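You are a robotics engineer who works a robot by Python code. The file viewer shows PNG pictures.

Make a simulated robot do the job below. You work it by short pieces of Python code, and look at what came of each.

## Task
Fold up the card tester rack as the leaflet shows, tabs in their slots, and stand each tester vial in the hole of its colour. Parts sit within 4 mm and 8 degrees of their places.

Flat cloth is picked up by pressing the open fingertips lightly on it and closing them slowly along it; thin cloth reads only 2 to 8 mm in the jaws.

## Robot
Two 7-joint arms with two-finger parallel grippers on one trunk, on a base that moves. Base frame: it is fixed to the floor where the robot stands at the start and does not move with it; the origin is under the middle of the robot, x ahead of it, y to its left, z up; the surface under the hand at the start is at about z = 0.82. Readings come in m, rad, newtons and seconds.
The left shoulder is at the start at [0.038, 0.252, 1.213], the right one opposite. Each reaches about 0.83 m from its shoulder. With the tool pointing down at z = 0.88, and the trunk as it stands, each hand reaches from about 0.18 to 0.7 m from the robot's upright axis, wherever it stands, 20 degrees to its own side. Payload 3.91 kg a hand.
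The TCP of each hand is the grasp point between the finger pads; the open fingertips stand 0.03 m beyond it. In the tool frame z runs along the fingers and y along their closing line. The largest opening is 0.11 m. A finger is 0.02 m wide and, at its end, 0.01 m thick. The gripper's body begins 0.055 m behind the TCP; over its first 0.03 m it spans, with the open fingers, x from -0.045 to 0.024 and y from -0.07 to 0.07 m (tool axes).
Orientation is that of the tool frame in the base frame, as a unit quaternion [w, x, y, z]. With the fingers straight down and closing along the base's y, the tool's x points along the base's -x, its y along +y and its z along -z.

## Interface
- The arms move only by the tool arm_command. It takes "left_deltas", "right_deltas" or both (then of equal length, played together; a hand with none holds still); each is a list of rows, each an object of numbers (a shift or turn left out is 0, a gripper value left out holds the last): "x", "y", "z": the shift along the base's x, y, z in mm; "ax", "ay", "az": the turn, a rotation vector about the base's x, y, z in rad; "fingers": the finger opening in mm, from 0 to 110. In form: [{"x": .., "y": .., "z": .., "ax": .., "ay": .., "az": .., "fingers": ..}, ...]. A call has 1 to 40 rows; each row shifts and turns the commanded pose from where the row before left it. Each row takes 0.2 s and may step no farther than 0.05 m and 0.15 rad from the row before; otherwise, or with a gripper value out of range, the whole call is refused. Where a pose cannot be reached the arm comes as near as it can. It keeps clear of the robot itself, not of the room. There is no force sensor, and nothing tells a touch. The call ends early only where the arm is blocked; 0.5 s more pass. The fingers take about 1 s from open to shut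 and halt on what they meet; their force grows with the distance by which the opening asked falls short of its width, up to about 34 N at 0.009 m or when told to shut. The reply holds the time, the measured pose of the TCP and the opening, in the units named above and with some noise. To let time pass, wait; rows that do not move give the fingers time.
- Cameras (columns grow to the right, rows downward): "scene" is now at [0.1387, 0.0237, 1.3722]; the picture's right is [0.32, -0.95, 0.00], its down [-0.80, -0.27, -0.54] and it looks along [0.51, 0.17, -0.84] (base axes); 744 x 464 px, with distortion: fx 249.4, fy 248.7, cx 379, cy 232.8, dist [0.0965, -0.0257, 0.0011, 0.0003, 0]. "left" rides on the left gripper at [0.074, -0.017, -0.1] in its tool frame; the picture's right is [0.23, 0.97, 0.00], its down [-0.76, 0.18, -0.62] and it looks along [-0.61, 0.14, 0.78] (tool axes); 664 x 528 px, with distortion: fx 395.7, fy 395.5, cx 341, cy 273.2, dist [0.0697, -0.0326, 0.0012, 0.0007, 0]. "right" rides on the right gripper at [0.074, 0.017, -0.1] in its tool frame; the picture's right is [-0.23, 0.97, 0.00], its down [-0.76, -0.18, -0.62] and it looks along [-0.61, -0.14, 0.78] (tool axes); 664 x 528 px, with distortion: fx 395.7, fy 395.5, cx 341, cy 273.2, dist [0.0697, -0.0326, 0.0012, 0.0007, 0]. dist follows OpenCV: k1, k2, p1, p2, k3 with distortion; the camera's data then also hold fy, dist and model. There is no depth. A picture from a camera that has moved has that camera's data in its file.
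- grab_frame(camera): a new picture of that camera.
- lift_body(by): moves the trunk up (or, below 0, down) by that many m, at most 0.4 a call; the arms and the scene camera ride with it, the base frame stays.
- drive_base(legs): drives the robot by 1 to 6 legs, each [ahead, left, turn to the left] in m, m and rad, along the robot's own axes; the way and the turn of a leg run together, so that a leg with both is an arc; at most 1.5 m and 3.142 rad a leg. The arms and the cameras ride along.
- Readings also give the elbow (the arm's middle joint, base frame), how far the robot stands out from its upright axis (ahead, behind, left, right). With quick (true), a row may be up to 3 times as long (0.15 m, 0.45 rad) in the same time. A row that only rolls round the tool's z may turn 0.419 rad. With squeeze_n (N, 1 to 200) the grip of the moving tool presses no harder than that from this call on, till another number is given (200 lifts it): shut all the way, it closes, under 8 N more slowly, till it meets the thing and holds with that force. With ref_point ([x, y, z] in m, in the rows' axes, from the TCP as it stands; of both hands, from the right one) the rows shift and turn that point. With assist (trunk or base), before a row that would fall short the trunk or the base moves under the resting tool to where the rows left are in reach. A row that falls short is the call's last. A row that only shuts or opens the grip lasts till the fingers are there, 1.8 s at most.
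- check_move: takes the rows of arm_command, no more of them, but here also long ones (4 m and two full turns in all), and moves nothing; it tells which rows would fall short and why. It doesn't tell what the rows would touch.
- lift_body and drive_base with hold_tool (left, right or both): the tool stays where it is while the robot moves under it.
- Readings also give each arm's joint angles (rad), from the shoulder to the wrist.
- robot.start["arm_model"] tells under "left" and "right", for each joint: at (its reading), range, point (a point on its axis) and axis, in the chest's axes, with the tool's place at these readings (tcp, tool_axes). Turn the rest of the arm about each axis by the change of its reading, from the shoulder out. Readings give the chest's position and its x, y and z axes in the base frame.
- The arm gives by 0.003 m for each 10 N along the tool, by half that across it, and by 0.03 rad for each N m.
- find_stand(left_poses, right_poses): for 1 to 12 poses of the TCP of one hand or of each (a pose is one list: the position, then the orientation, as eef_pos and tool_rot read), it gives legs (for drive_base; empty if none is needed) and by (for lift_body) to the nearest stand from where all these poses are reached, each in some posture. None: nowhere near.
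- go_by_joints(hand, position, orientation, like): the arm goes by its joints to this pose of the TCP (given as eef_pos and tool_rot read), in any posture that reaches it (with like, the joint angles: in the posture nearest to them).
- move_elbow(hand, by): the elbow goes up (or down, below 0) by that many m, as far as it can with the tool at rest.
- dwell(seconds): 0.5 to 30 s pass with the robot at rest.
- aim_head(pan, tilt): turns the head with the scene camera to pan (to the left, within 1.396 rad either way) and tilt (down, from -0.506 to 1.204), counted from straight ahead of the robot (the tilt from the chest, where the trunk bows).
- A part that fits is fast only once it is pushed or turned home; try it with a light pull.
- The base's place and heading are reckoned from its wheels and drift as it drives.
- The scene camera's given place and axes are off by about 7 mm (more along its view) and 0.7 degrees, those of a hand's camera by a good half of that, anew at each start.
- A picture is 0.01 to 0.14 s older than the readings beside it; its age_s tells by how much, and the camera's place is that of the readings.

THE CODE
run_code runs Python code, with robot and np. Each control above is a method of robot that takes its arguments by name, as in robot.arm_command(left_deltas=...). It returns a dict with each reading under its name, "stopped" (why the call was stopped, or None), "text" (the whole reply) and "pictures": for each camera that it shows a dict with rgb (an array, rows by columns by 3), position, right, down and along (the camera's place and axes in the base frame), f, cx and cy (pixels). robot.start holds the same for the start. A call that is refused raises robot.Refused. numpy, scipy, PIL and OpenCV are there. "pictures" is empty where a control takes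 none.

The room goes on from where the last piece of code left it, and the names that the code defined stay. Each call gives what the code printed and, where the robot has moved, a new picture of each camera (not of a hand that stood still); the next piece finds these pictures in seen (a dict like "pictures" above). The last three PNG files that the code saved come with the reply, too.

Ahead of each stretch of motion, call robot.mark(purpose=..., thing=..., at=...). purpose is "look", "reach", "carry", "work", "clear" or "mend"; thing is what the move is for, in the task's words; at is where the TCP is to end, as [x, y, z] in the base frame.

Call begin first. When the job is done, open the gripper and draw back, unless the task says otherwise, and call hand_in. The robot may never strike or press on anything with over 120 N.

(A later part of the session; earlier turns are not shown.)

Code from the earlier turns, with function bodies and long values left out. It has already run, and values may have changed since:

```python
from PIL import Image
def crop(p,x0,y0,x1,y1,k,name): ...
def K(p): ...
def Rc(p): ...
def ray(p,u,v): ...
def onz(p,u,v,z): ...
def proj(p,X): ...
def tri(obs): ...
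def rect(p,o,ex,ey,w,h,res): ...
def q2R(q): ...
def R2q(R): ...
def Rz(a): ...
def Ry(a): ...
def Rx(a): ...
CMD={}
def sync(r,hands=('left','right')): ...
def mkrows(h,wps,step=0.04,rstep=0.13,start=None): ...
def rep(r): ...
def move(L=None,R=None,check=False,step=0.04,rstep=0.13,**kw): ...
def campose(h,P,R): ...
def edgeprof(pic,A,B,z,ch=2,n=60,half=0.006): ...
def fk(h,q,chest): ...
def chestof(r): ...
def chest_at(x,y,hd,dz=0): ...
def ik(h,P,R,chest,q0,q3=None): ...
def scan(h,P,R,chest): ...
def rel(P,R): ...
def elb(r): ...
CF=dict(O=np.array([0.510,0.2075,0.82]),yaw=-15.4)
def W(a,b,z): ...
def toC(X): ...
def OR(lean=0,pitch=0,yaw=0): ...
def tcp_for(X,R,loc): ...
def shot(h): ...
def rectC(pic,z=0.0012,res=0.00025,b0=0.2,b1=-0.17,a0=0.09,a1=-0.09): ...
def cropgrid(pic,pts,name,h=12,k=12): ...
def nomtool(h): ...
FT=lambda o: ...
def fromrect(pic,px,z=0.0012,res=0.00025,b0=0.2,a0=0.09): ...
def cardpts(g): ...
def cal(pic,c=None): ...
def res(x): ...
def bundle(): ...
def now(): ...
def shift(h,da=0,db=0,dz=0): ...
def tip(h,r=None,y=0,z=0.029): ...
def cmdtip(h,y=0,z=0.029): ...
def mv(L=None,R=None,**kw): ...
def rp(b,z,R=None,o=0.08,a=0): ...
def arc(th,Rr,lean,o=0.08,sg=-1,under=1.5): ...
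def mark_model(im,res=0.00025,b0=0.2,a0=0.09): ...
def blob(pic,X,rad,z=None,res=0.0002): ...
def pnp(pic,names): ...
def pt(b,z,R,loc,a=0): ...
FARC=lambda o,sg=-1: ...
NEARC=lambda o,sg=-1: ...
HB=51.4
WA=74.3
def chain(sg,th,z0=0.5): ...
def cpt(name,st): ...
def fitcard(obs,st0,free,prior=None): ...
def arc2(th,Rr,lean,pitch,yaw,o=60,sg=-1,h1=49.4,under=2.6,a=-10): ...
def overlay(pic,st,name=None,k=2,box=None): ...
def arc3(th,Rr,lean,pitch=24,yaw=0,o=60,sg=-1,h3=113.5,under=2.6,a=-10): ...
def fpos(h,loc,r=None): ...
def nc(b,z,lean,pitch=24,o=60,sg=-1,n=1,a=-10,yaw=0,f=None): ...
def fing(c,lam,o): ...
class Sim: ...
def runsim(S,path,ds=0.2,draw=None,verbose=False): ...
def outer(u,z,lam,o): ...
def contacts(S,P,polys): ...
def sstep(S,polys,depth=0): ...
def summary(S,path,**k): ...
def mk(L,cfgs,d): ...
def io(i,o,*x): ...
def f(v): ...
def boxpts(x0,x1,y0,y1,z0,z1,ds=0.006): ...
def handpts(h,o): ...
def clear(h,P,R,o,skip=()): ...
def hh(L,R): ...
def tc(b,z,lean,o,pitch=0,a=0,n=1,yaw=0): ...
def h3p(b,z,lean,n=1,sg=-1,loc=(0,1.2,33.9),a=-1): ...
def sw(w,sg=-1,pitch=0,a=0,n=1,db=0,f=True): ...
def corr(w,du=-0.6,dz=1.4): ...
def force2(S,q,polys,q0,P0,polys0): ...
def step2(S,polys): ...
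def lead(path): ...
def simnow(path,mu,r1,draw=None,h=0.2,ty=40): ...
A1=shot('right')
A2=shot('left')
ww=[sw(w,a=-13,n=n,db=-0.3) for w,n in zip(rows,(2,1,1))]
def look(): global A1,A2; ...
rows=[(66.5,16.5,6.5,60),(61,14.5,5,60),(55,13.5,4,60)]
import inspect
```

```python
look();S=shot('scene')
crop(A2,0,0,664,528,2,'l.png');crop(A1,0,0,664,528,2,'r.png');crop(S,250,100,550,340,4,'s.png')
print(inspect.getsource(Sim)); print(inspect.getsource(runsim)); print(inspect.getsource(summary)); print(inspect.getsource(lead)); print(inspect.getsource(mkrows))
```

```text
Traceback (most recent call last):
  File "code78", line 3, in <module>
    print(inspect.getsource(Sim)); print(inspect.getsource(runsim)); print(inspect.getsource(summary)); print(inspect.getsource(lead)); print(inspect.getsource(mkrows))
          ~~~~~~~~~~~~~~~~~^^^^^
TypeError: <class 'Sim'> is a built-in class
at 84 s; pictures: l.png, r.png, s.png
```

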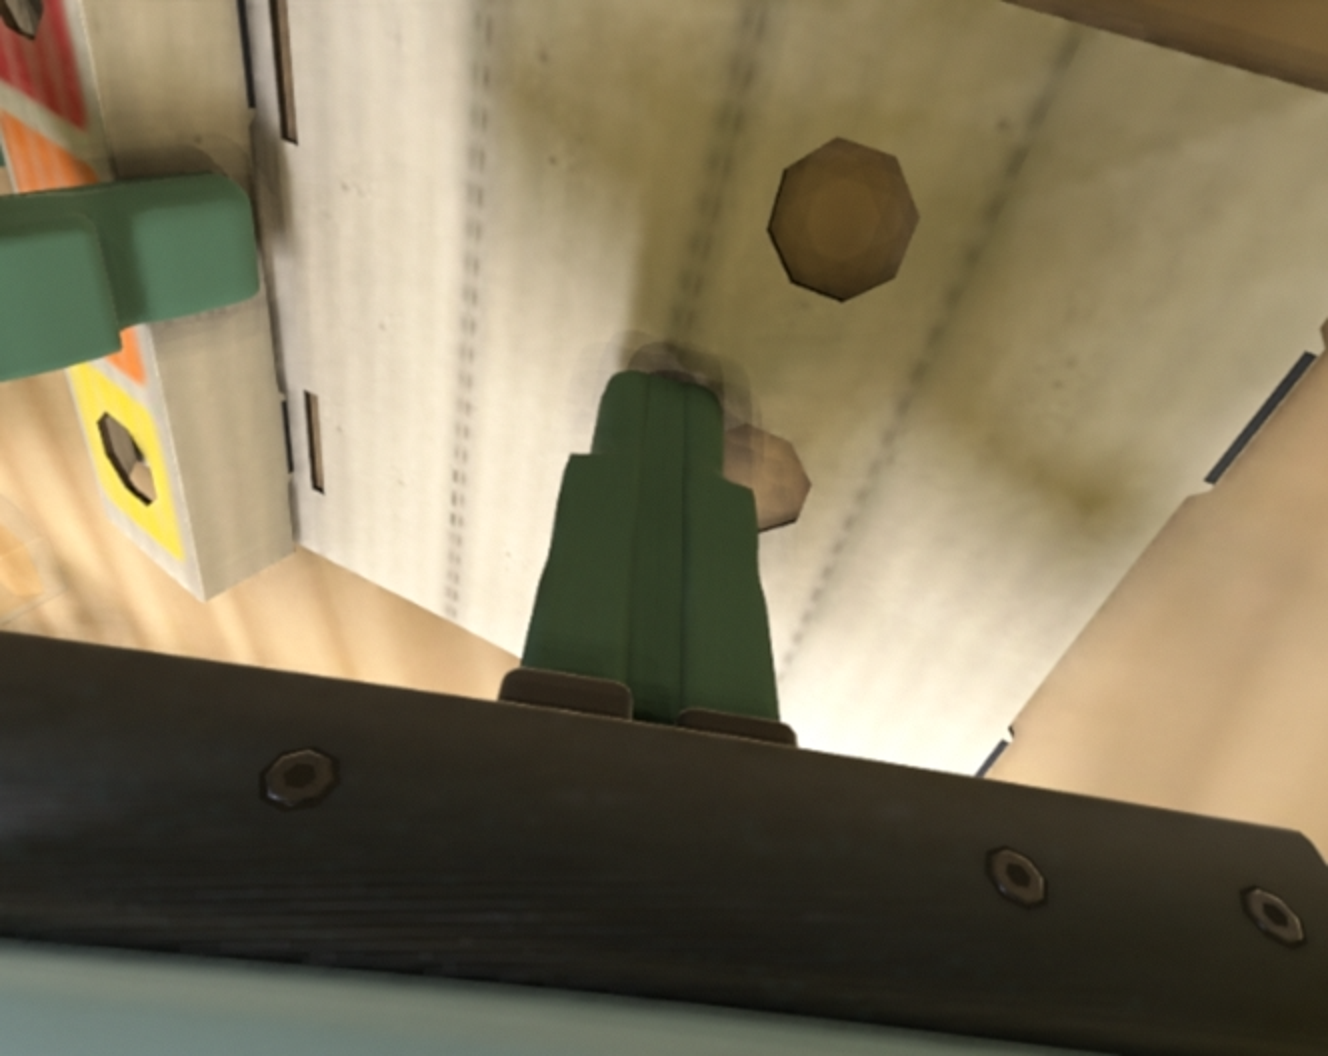

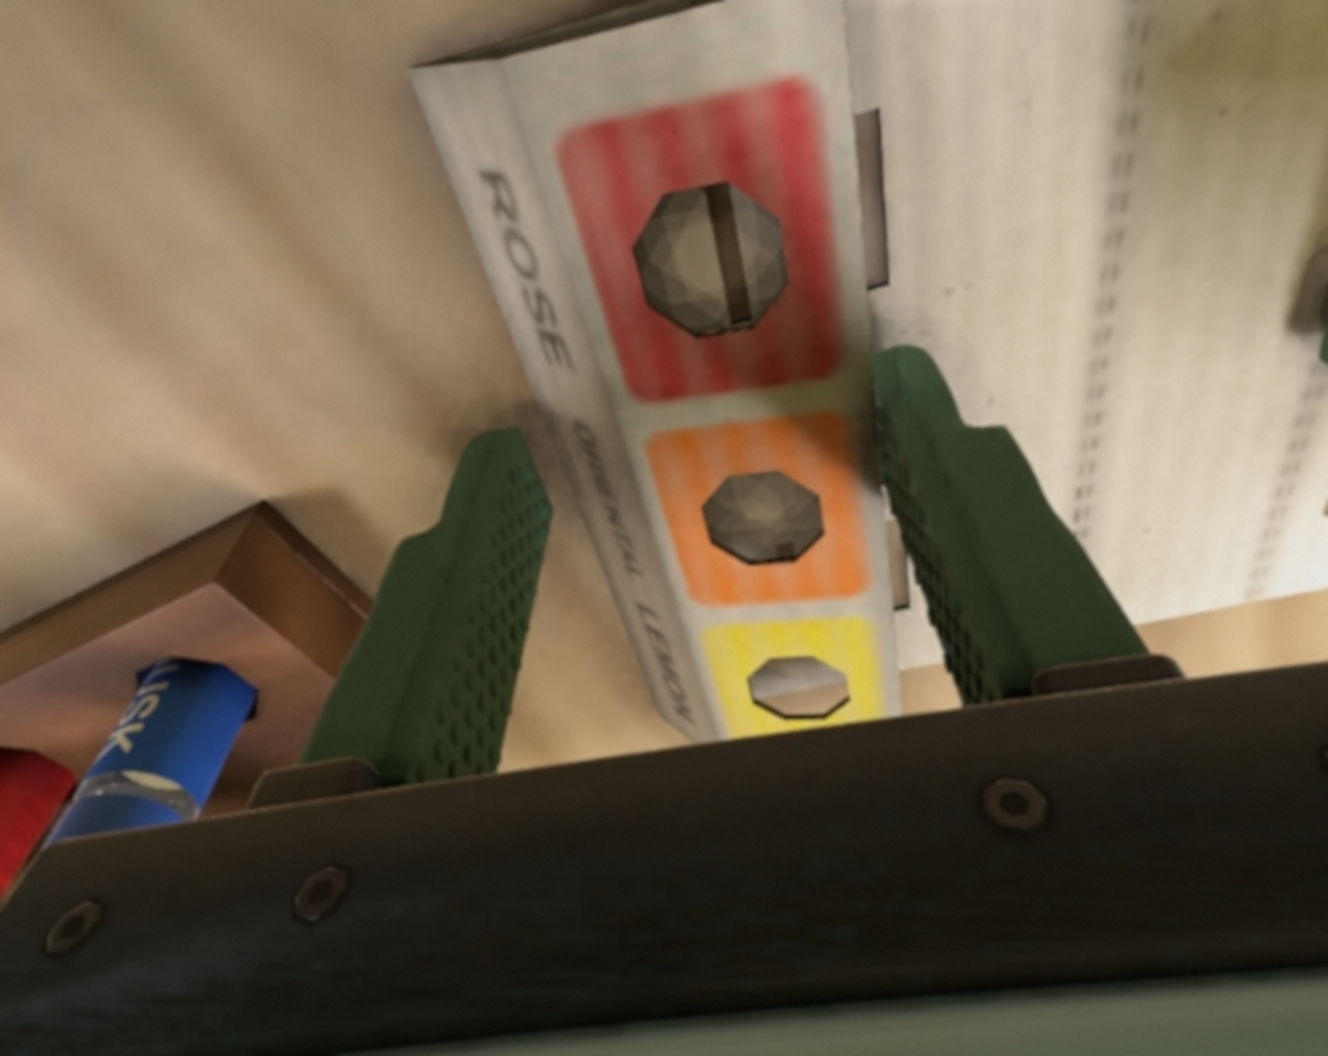

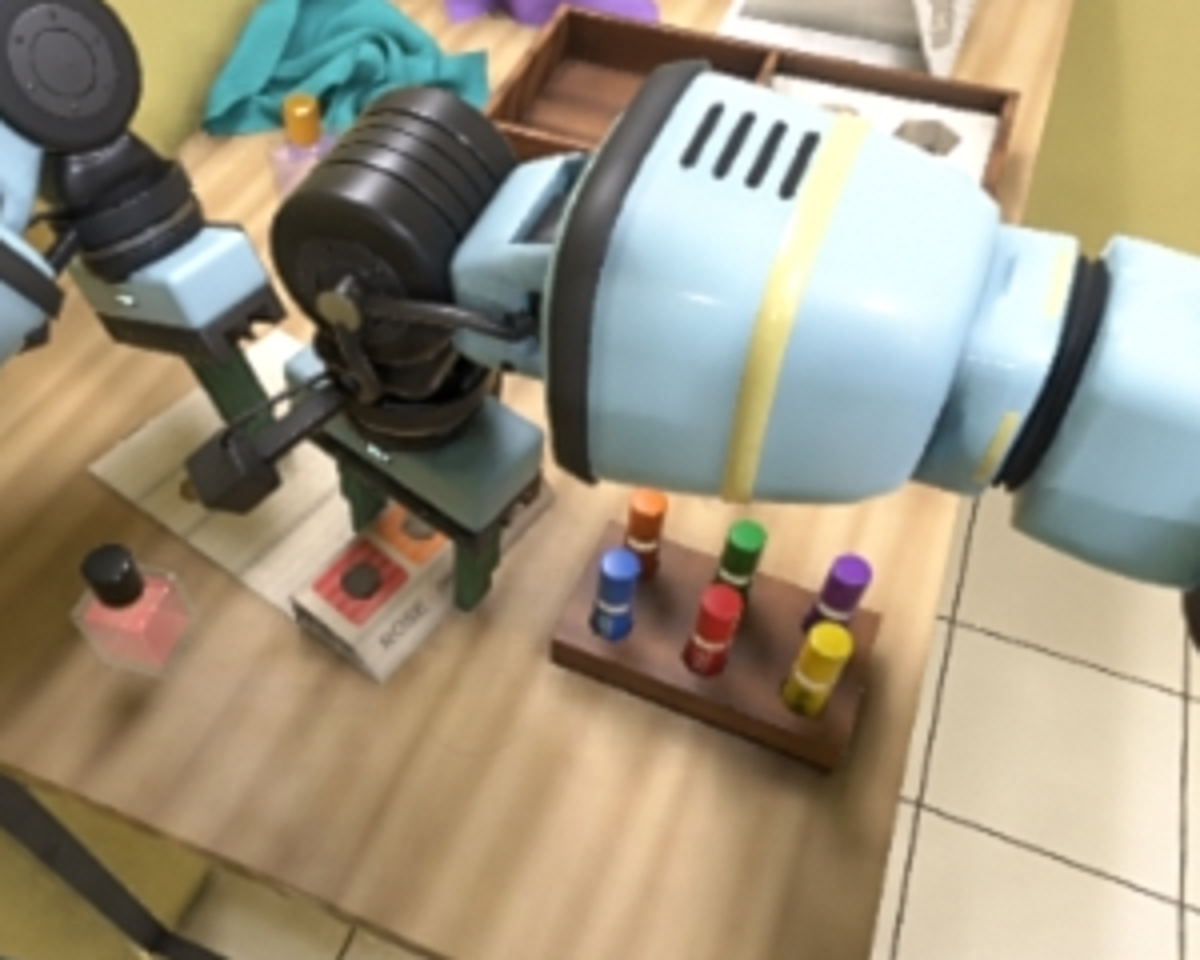

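```python
print(toC(CMD['right'][0])*1e3, fpos('right',[0,30,29]), fpos('right',[0,-30,29]))
wp=[sw((50,12,3,54),a=-13,n=2),sw((45,11.5,2,48),a=-13,n=2)]
for w in wp: print(toC(w[0])*1e3)
robot.mark(purpose='work',thing='front inner wall of the card rack',at=[float(v) for v in wp[-1][0]])
r=mv(R=wp)
look();crop(A2,0,0,332,330,3,'l.png');crop(A1,150,0,550,400,2.5,'r.png')
o=r['right_opening']*1e3;print(o,fpos('right',[0,o/2,29])+[0,HB,0], fpos('right',[0,-o/2,29])+[0,HB,0])
```

```text
[-13.     -28.3499  40.8367] [-13.7968   3.0895  13.3802] [-13.7468 -56.7746   9.3445]
[-13.     -29.8807  40.0472]
[-13.     -31.3975  40.1447]
t 84.9 stopped None
left [0.5145, 0.2298, 0.8526] err mm [ 2.1 -0.8  4. ] deg [-0.  -0.2 -0.1] open 0.0 q [1.257, 0.571, -0.461, 1.496, 1.25, -1.955, 0.127] elbow [0.2487, 0.3495, 0.926]
right [0.4708, 0.1008, 0.8625] err mm [ 0.  -0.   0.8] deg [-0.3 -0.  -0.1] open 0.0479 q [1.936, -0.192, -1.602, 1.196, -1.7, 1.489, -1.332] elbow [0.4284, -0.2076, 1.0718]
chest [0.0737, -0.1002, 1.1253] [0.869, 0.1245, -0.4788] base [0.0259, -0.1009, 0.144]
47.9 [-12.8845  44.7888  12.6408] [-12.9329  -3.0888  11.179 ]
at 85 s; pictures: scene, right, l.png, r.png
```

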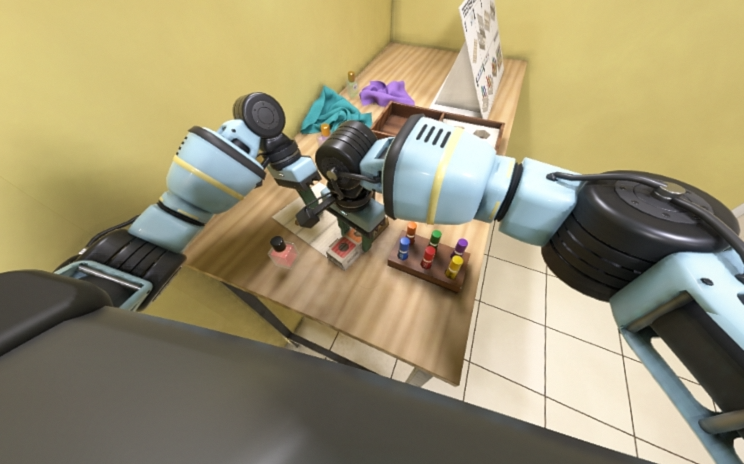

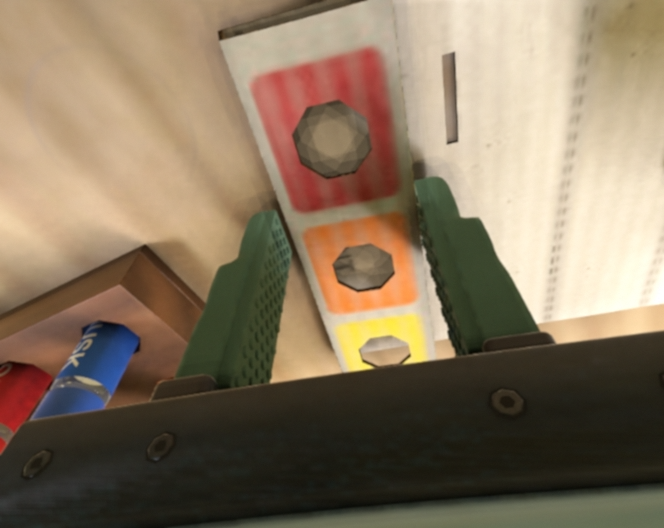

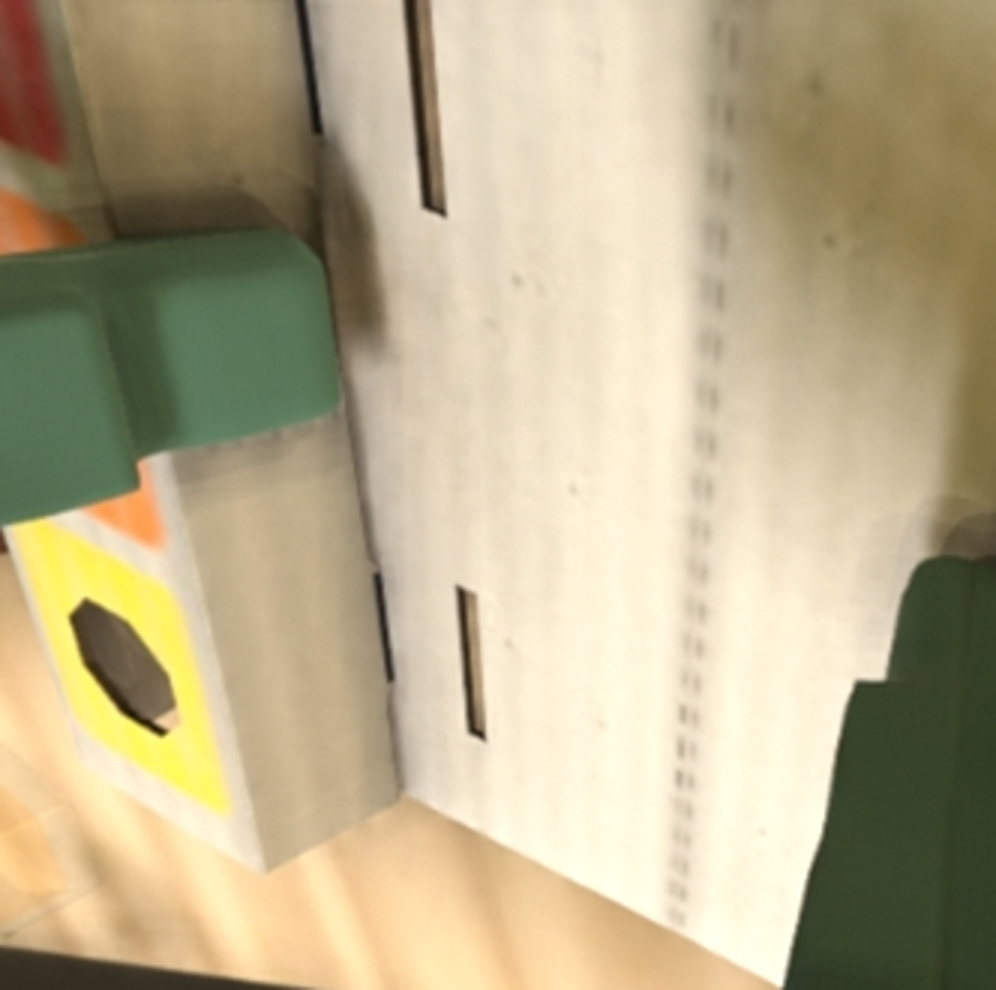

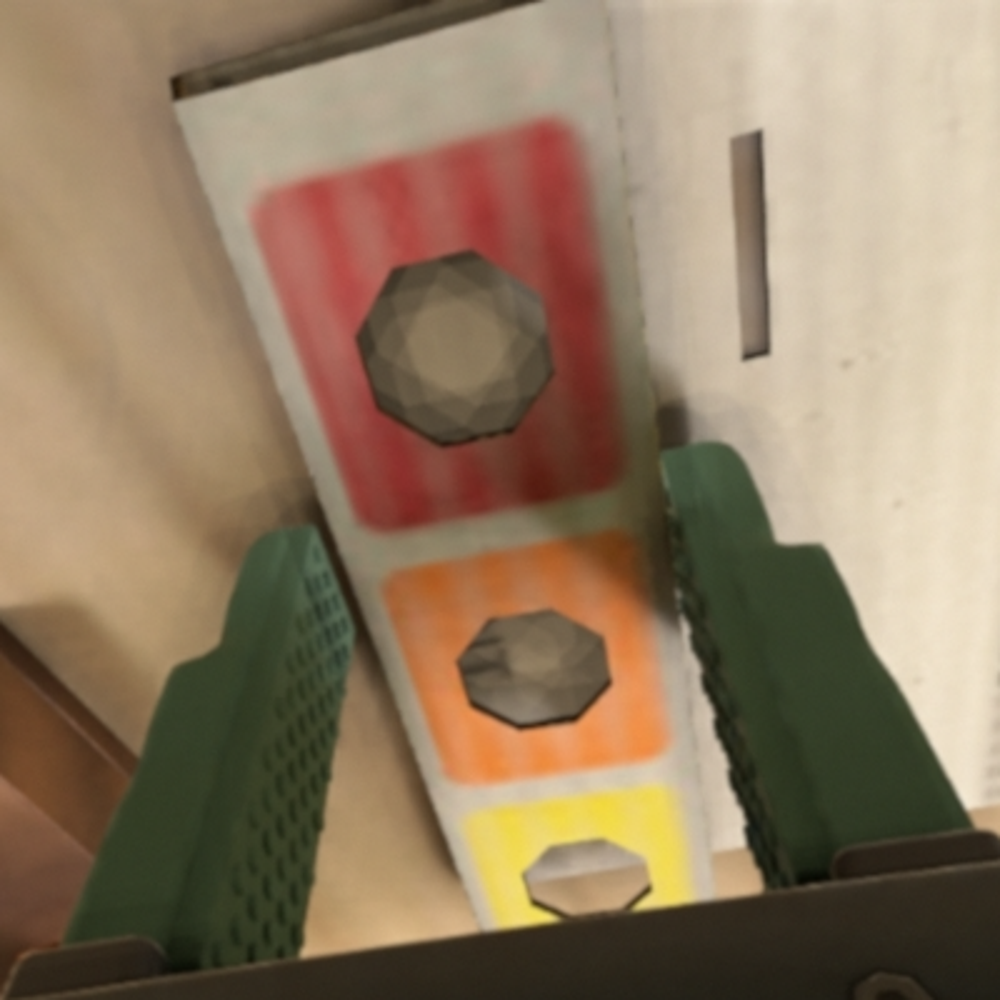

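```python
obs=[(A2,(-1,2,WA),(89,290)),(A2,(-1,3,WA),(134,264)),(A2,(-1,3,53,2.2),(131,227)),(A2,(-1,3,-26,2.2),(106.5,44.5)),
(A2,(0,12.05,53.2),(158.7,246.3)),(A2,(0,12.05,26),(155.3,196)),(A2,(0,12.05,-26),(144.5,71)),
(A1,(-1,1,-WA),(220,39)),(A1,(-1,1,-45.5,19.4),(332,139)),(A1,(-1,1,0,19.4),(364,267)),(A1,(-1,1,45.5,19.4),(385,352)),(A1,(0,12.05,-53.2),(449,53)),(A1,(0,12.05,-26),(452,142.5))]
st=fitcard(obs,[0,0,0,92,80,90,0,0,0],[0,1,2,3,4,5])
P,_=chain(-1,st[3:6]);print([(round(p[0]+HB,1),round(p[1],1)) for p in P])
overlay(A2,st,'l.png',k=3,box=(0,0,332,330));overlay(A1,st,'r.png',k=2,box=(150,0,600,400));
```

```text
state [ -0.8  -0.3   0.6 103.1  78.2  90.8   0.    0.    0. ] res [ 0.5 -0.9 -2.2 -1.3 -0.4  0.3 -0.6  6.9 -0.3  0.6 -1.2  1.5 -2.4 -1.  -0.1  0.6 -1.  -0.  -0.1 -1.6  0.8 -2.7 -0.1 -1.6  1.8 -2.1]
[(np.float64(0.0), np.float64(0.5)), (np.float64(5.8), np.float64(25.4)), (np.float64(44.3), np.float64(24.5)), (np.float64(43.3), np.float64(-0.8))]
at 85 s; pictures: l.png, r.png
```

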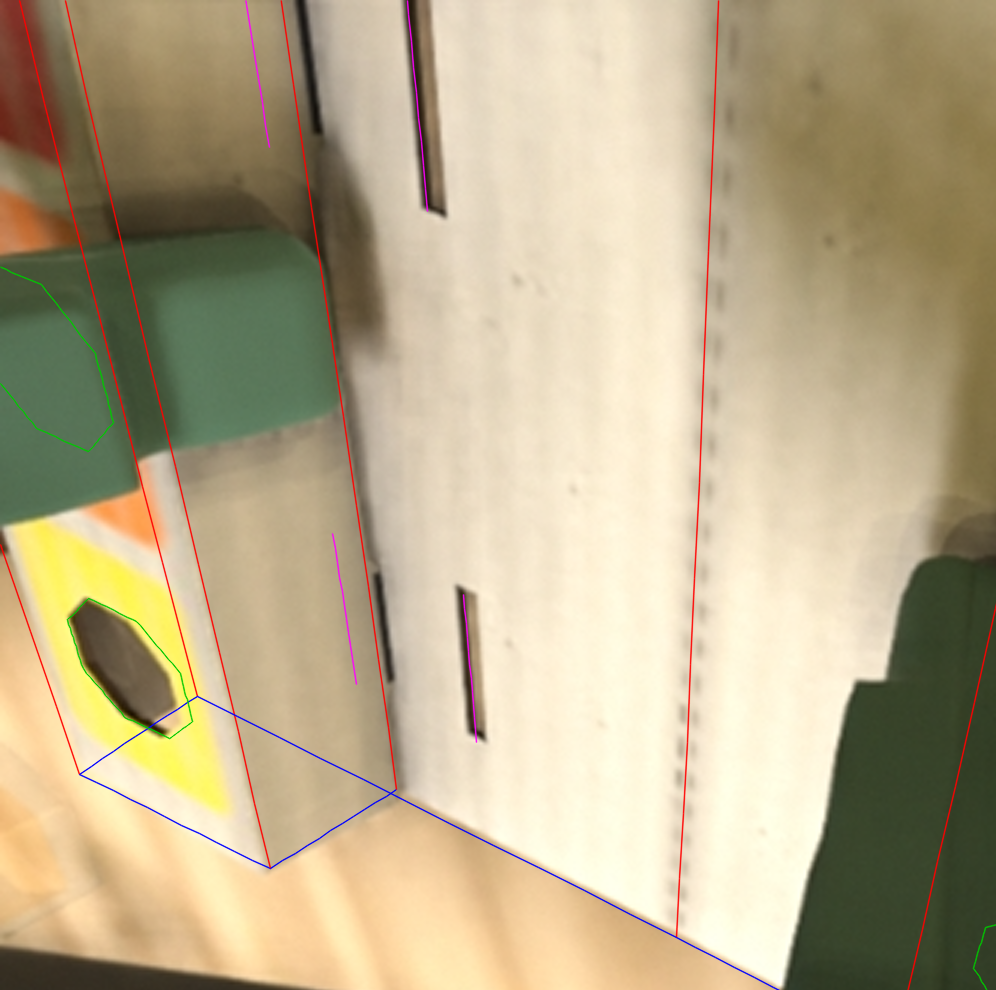

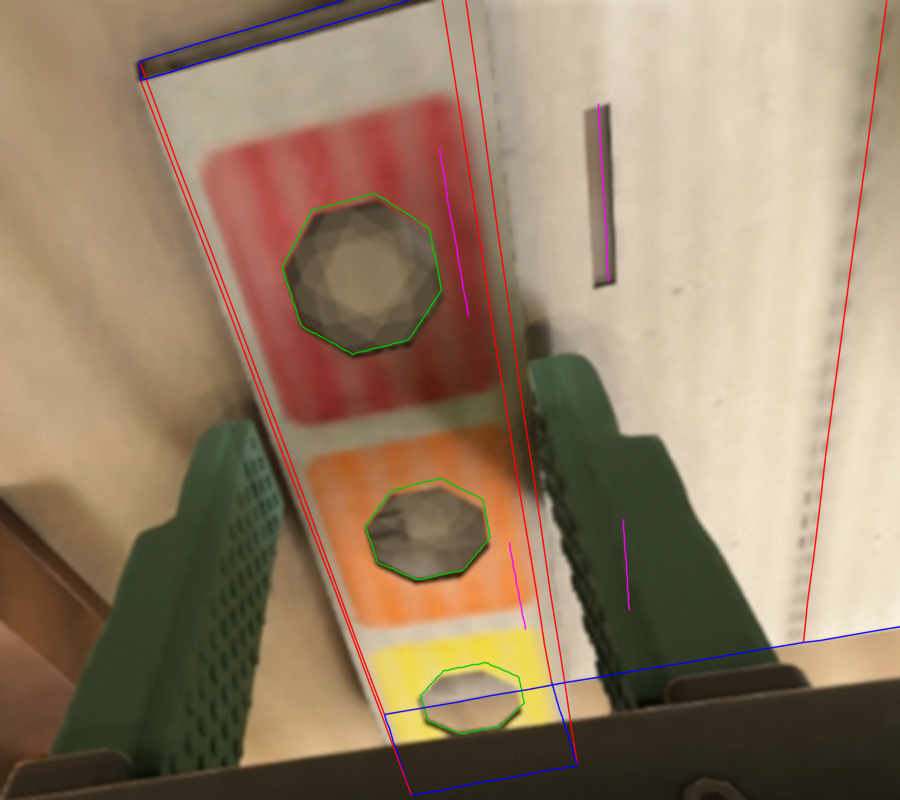

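```python
wp=[sw((40.4,11.5,0.3,42.5),a=-13,n=2)]
r=mv(R=wp)
look();crop(A2,0,0,332,330,3,'l.png');crop(A1,150,0,550,400,2.5,'r.png')
o=r['right_opening']*1e3;print(o,fpos('right',[0,o/2,29])+[0,HB,0], fpos('right',[0,-o/2,29])+[0,HB,0])
```

```text
t 85.7 stopped None
left [0.5145, 0.2298, 0.8527] err mm [ 2.1 -0.8  4.1] deg [ 0.1 -0.2 -0.3] open 0.0 q [1.257, 0.571, -0.461, 1.496, 1.25, -1.953, 0.127] elbow [0.2487, 0.3495, 0.926]
right [0.4695, 0.1001, 0.8628] err mm [-1.   0.2  0.3] deg [-0.4 -0.1  0.1] open 0.0425 q [1.941, -0.208, -1.606, 1.171, -1.686, 1.515, -1.34] elbow [0.4276, -0.2066, 1.0714]
chest [0.0736, -0.1004, 1.1253] [0.8691, 0.1246, -0.4787] base [0.0259, -0.1009, 0.144]
42.5 [-13.9223  40.1481  12.1661] [-13.8824  -2.3519  12.2272]
at 86 s; pictures: scene, right, l.png, r.png
```

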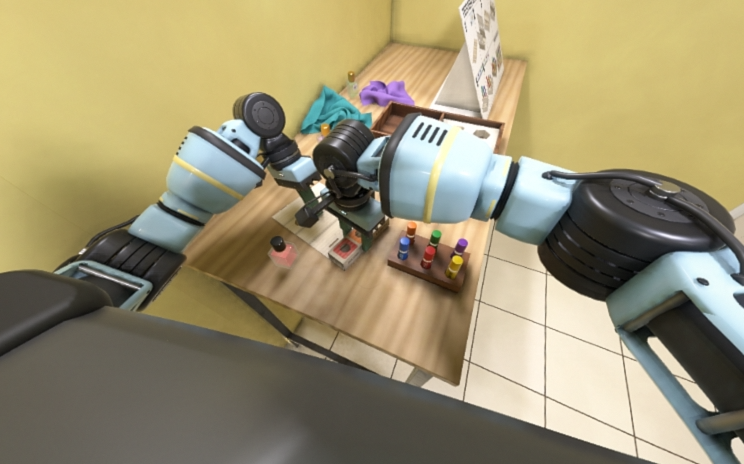

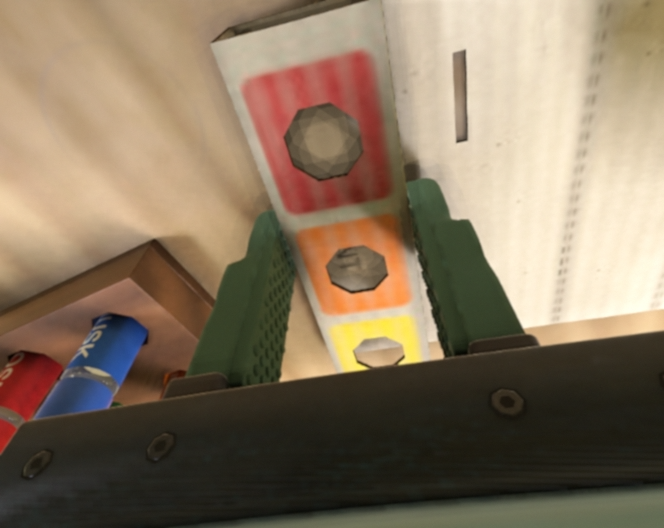

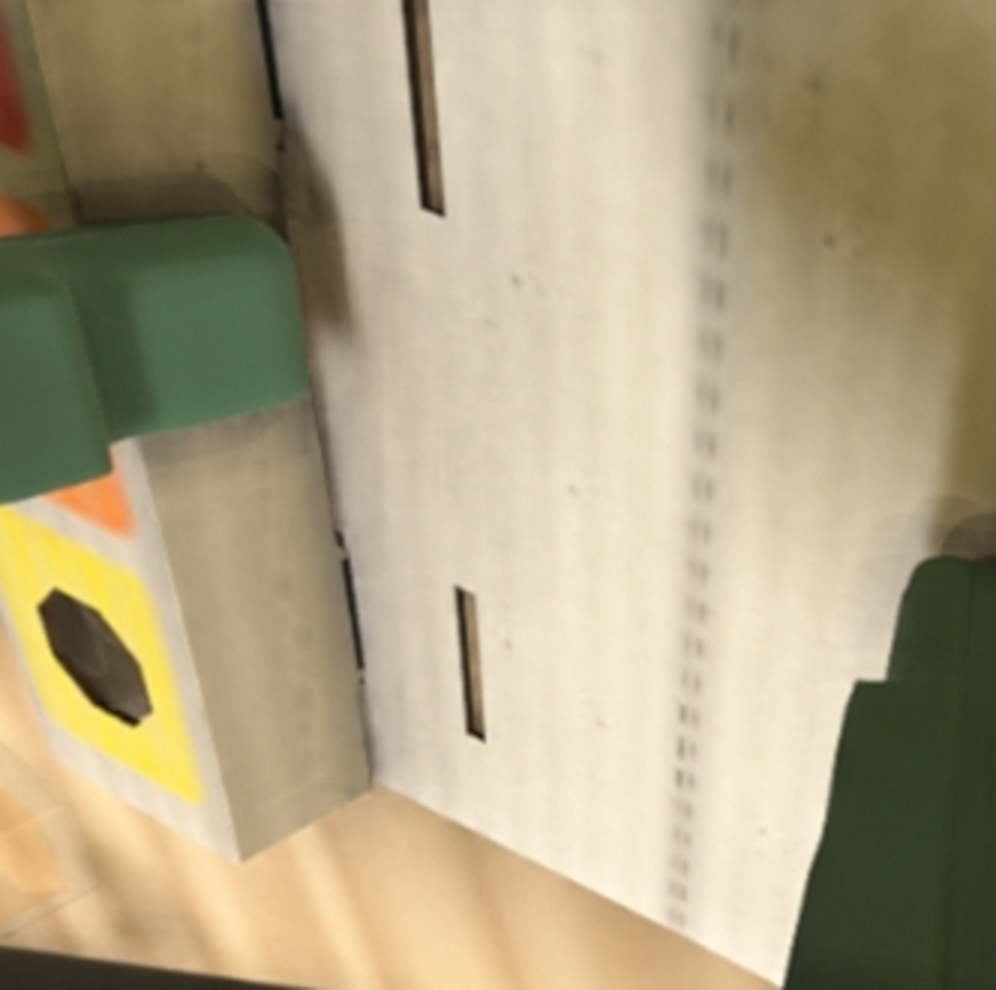

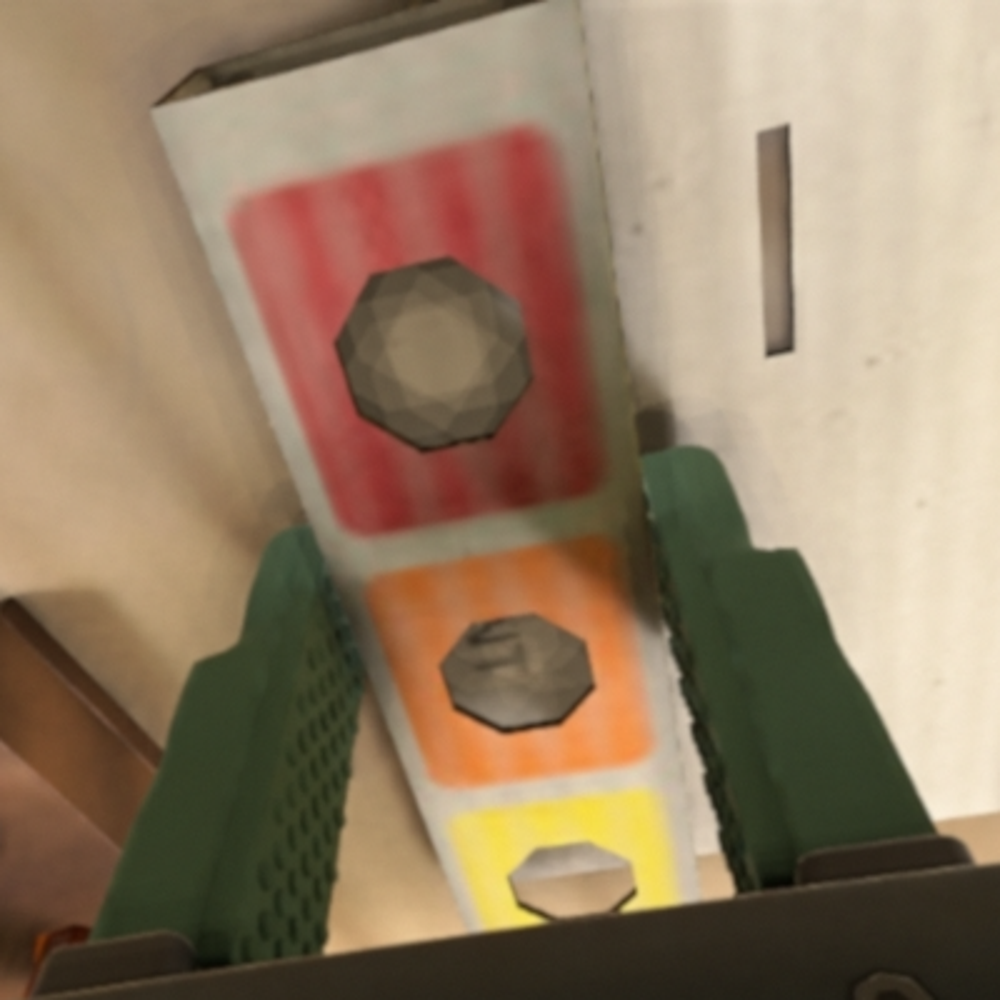

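```python
crop(A2,90,160,170,290,8,'l.png');crop(A2,60,0,160,90,9,'l2.png')
obs=[(A2,(-1,2,WA),(80.5,287)),(A2,(-1,3,WA),(124,261.5)),
(A2,(0,12.05,53.2),(158.7,246.3)),(A2,(0,12.05,26),(155.3,196)),(A2,(0,12.05,-26),(144.5,71)),
(A1,(-1,1,-WA),(211,42.5)),(A1,(-1,0,-WA),(230,28)),(A1,(-1,1,-45.5,19.4),(324,141.5)),(A1,(-1,1,0,19.4),(357,269)),(A1,(-1,1,45.5,19.4),(379,353.5)),(A1,(0,12.05,-53.2),(459.5,51)),(A1,(0,12.05,-26),(462,142))]
st=fitcard(obs,[0,0,0,92,80,90,0,0,0],[0,1,2,3,4,5])
P,_=chain(-1,st[3:6]);print([(round(p[0]+HB,1),round(p[1],1)) for p in P])
overlay(A2,st,'r.png',k=4,box=(0,0,232,300));
```

```text
state [-1.  -0.2  0.4 93.  87.4 89.4  0.   0.   0. ] res [-1.1 -0.7  0.3 -0.6 -0.5  0.5 -1.3  1.4 -2.1 -1.1  0.9  0.7  0.1 -0.4 -0.7  1.6  0.2 -0.3  0.9 -1.5  0.6 -0.   1.2 -1.3]
[(np.float64(0.0), np.float64(0.5)), (np.float64(1.3), np.float64(26.1)), (np.float64(39.8), np.float64(25.8)), (np.float64(39.9), np.float64(0.4))]
at 86 s; pictures: l.png, l2.png, r.png
```

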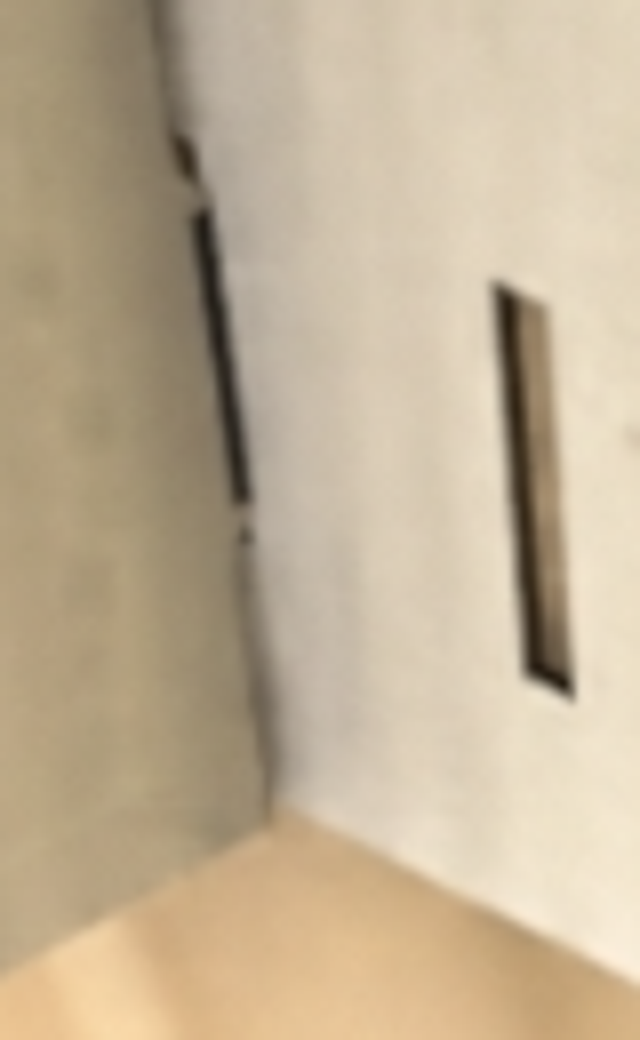

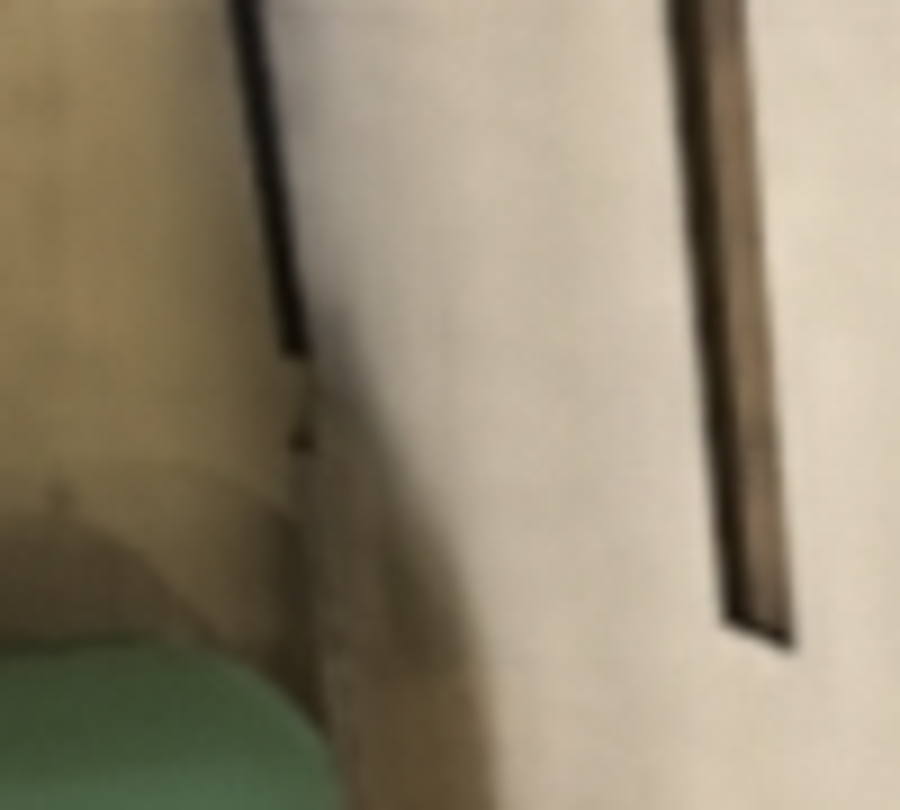

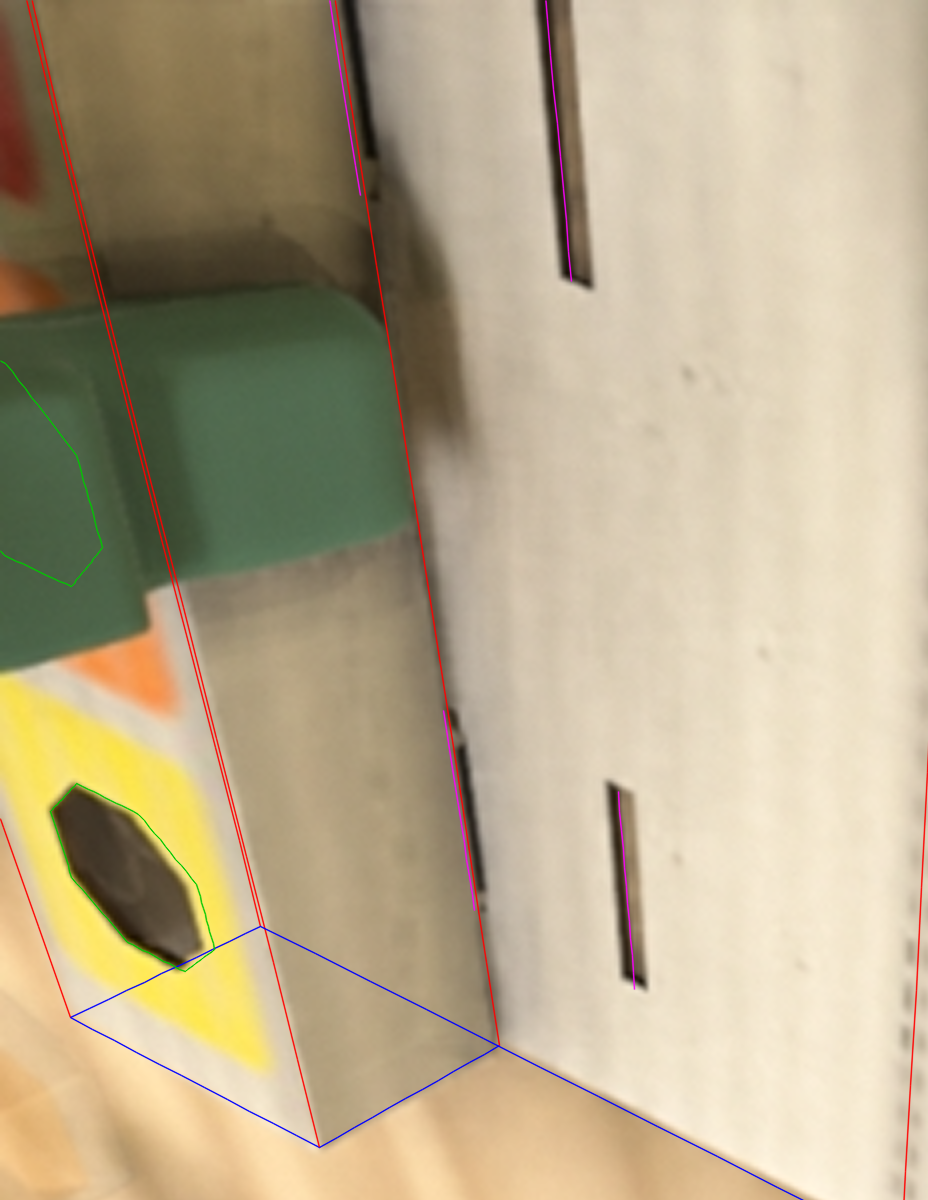

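```python
P0,R0=CMD['right']
wp=[(shift('right',db=-0.0003),R0,38.5,2),(shift('right',db=-0.0003,dz=-0.0045),R0,None,3)]
r=mv(R=wp)
look();crop(A2,90,160,170,290,8,'l.png');crop(A2,60,0,160,90,9,'l2.png');crop(A1,150,0,550,400,2.5,'r.png')
o=r['right_opening']*1e3;print(o,fpos('right',[0,o/2,29])+[0,HB,0], fpos('right',[0,-o/2,29])+[0,HB,0])
```

```text
t 86.9 stopped None
left [0.5144, 0.2299, 0.8528] err mm [ 2.  -0.7  4.2] deg [ 0.1 -0.3 -0.2] open 0.0 q [1.257, 0.571, -0.463, 1.496, 1.248, -1.953, 0.126] elbow [0.2485, 0.3499, 0.925]
right [0.471, 0.0994, 0.8612] err mm [ 0.6 -0.2  3.2] deg [-0.7  0.1  0.2] open 0.0413 q [1.939, -0.211, -1.607, 1.164, -1.686, 1.518, -1.346] elbow [0.4256, -0.205, 1.0739]
chest [0.0733, -0.1007, 1.1254] [0.8693, 0.1247, -0.4783] base [0.0259, -0.1009, 0.144]
41.300000000000004 [-12.4201  39.0907  10.4336] [-12.2995  -2.2078  10.7609]
at 87 s; pictures: scene, l.png, l2.png, r.png
```

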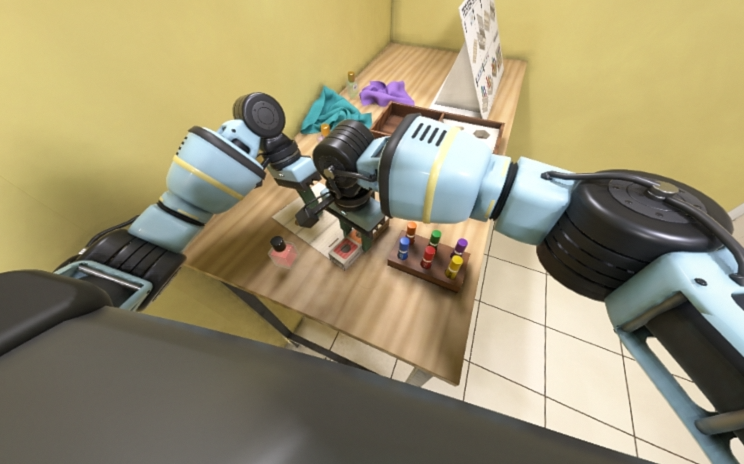

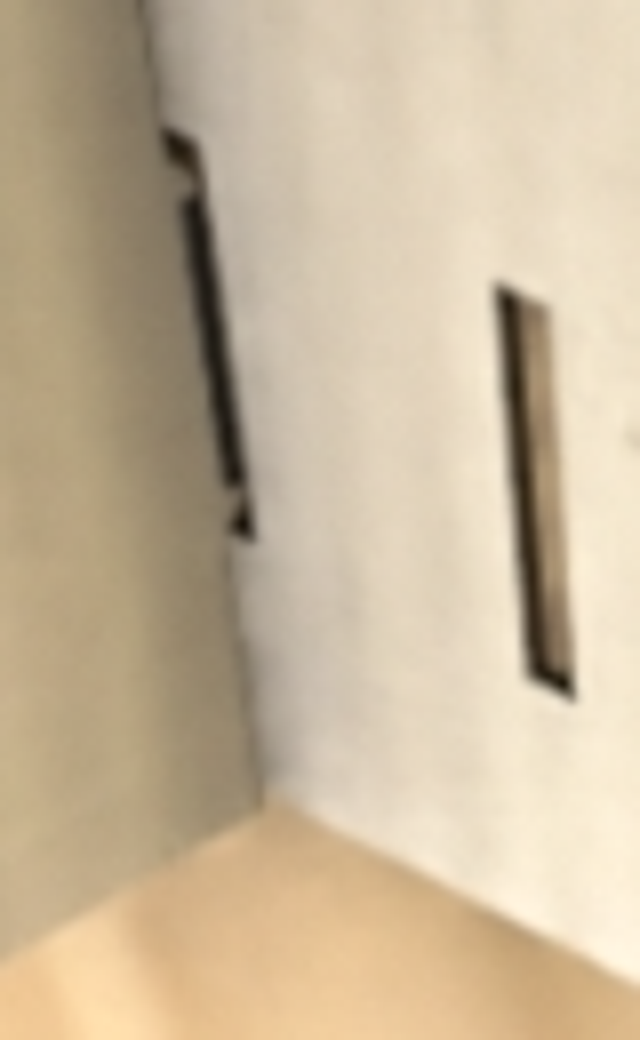

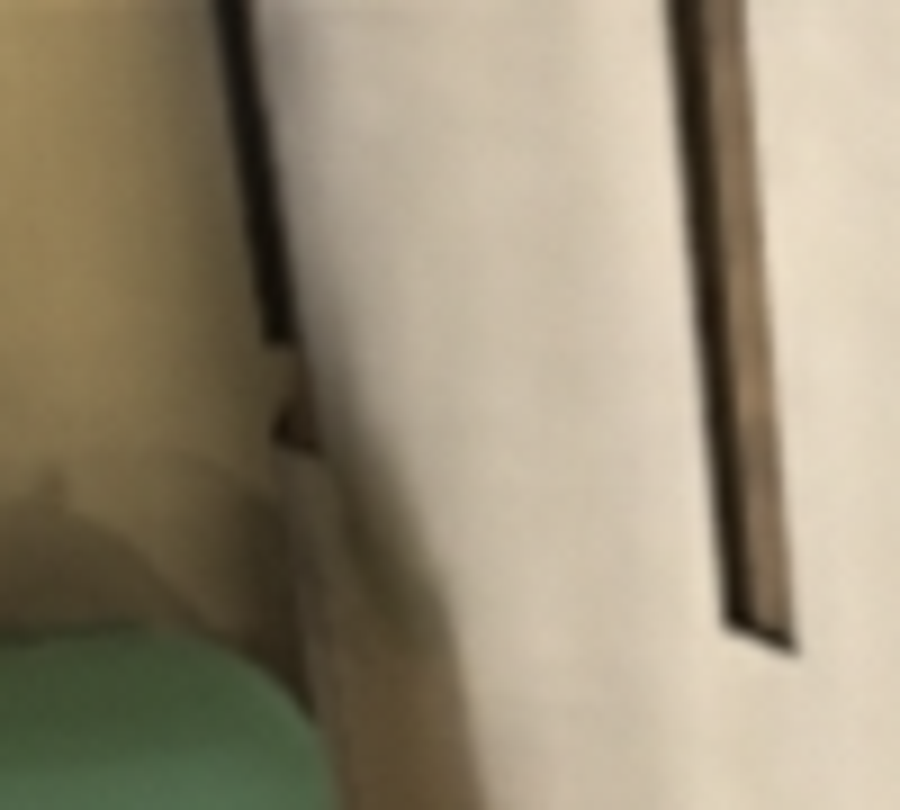

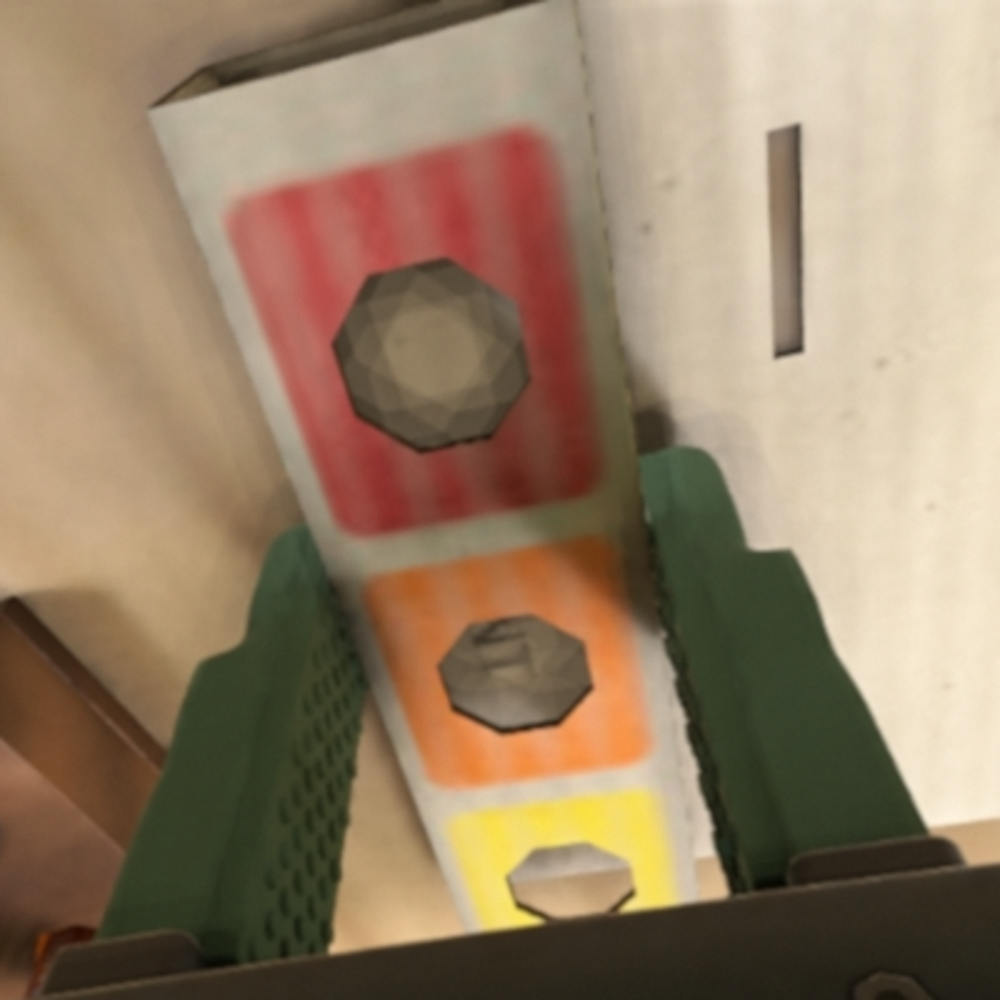

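```python
wp=[(shift('right',db=0.001,dz=0.0035),R0,None,1),(shift('right',db=0.001,dz=0.0035),R0,52,2)]
r=mv(R=wp)
look();crop(A2,0,0,232,300,4,'l.png');crop(A1,150,0,550,400,2.5,'r.png')
o=r['right_opening']*1e3;print(o,fpos('right',[0,o/2,29])+[0,HB,0], fpos('right',[0,-o/2,29])+[0,HB,0])
```

```text
t 87.8 stopped None
left [0.5145, 0.2299, 0.8527] err mm [ 2.1 -0.7  4.1] deg [ 0.1 -0.2 -0.3] open 0.0 q [1.257, 0.571, -0.461, 1.496, 1.25, -1.953, 0.127] elbow [0.2462, 0.3512, 0.9267]
right [0.471, 0.1007, 0.8621] err mm [0.3 0.1 0.6] deg [-0.2  0.2  0.2] open 0.0523 q [1.939, -0.209, -1.604, 1.164, -1.684, 1.515, -1.347] elbow [0.4259, -0.2048, 1.0727]
chest [0.0737, -0.1003, 1.1253] [0.869, 0.1246, -0.4788] base [0.0259, -0.1008, 0.146]
52.3 [-12.885   46.1221  11.5412] [-12.7322  -6.1776  11.4517]
at 88 s; pictures: scene, right, l.png, r.png
```

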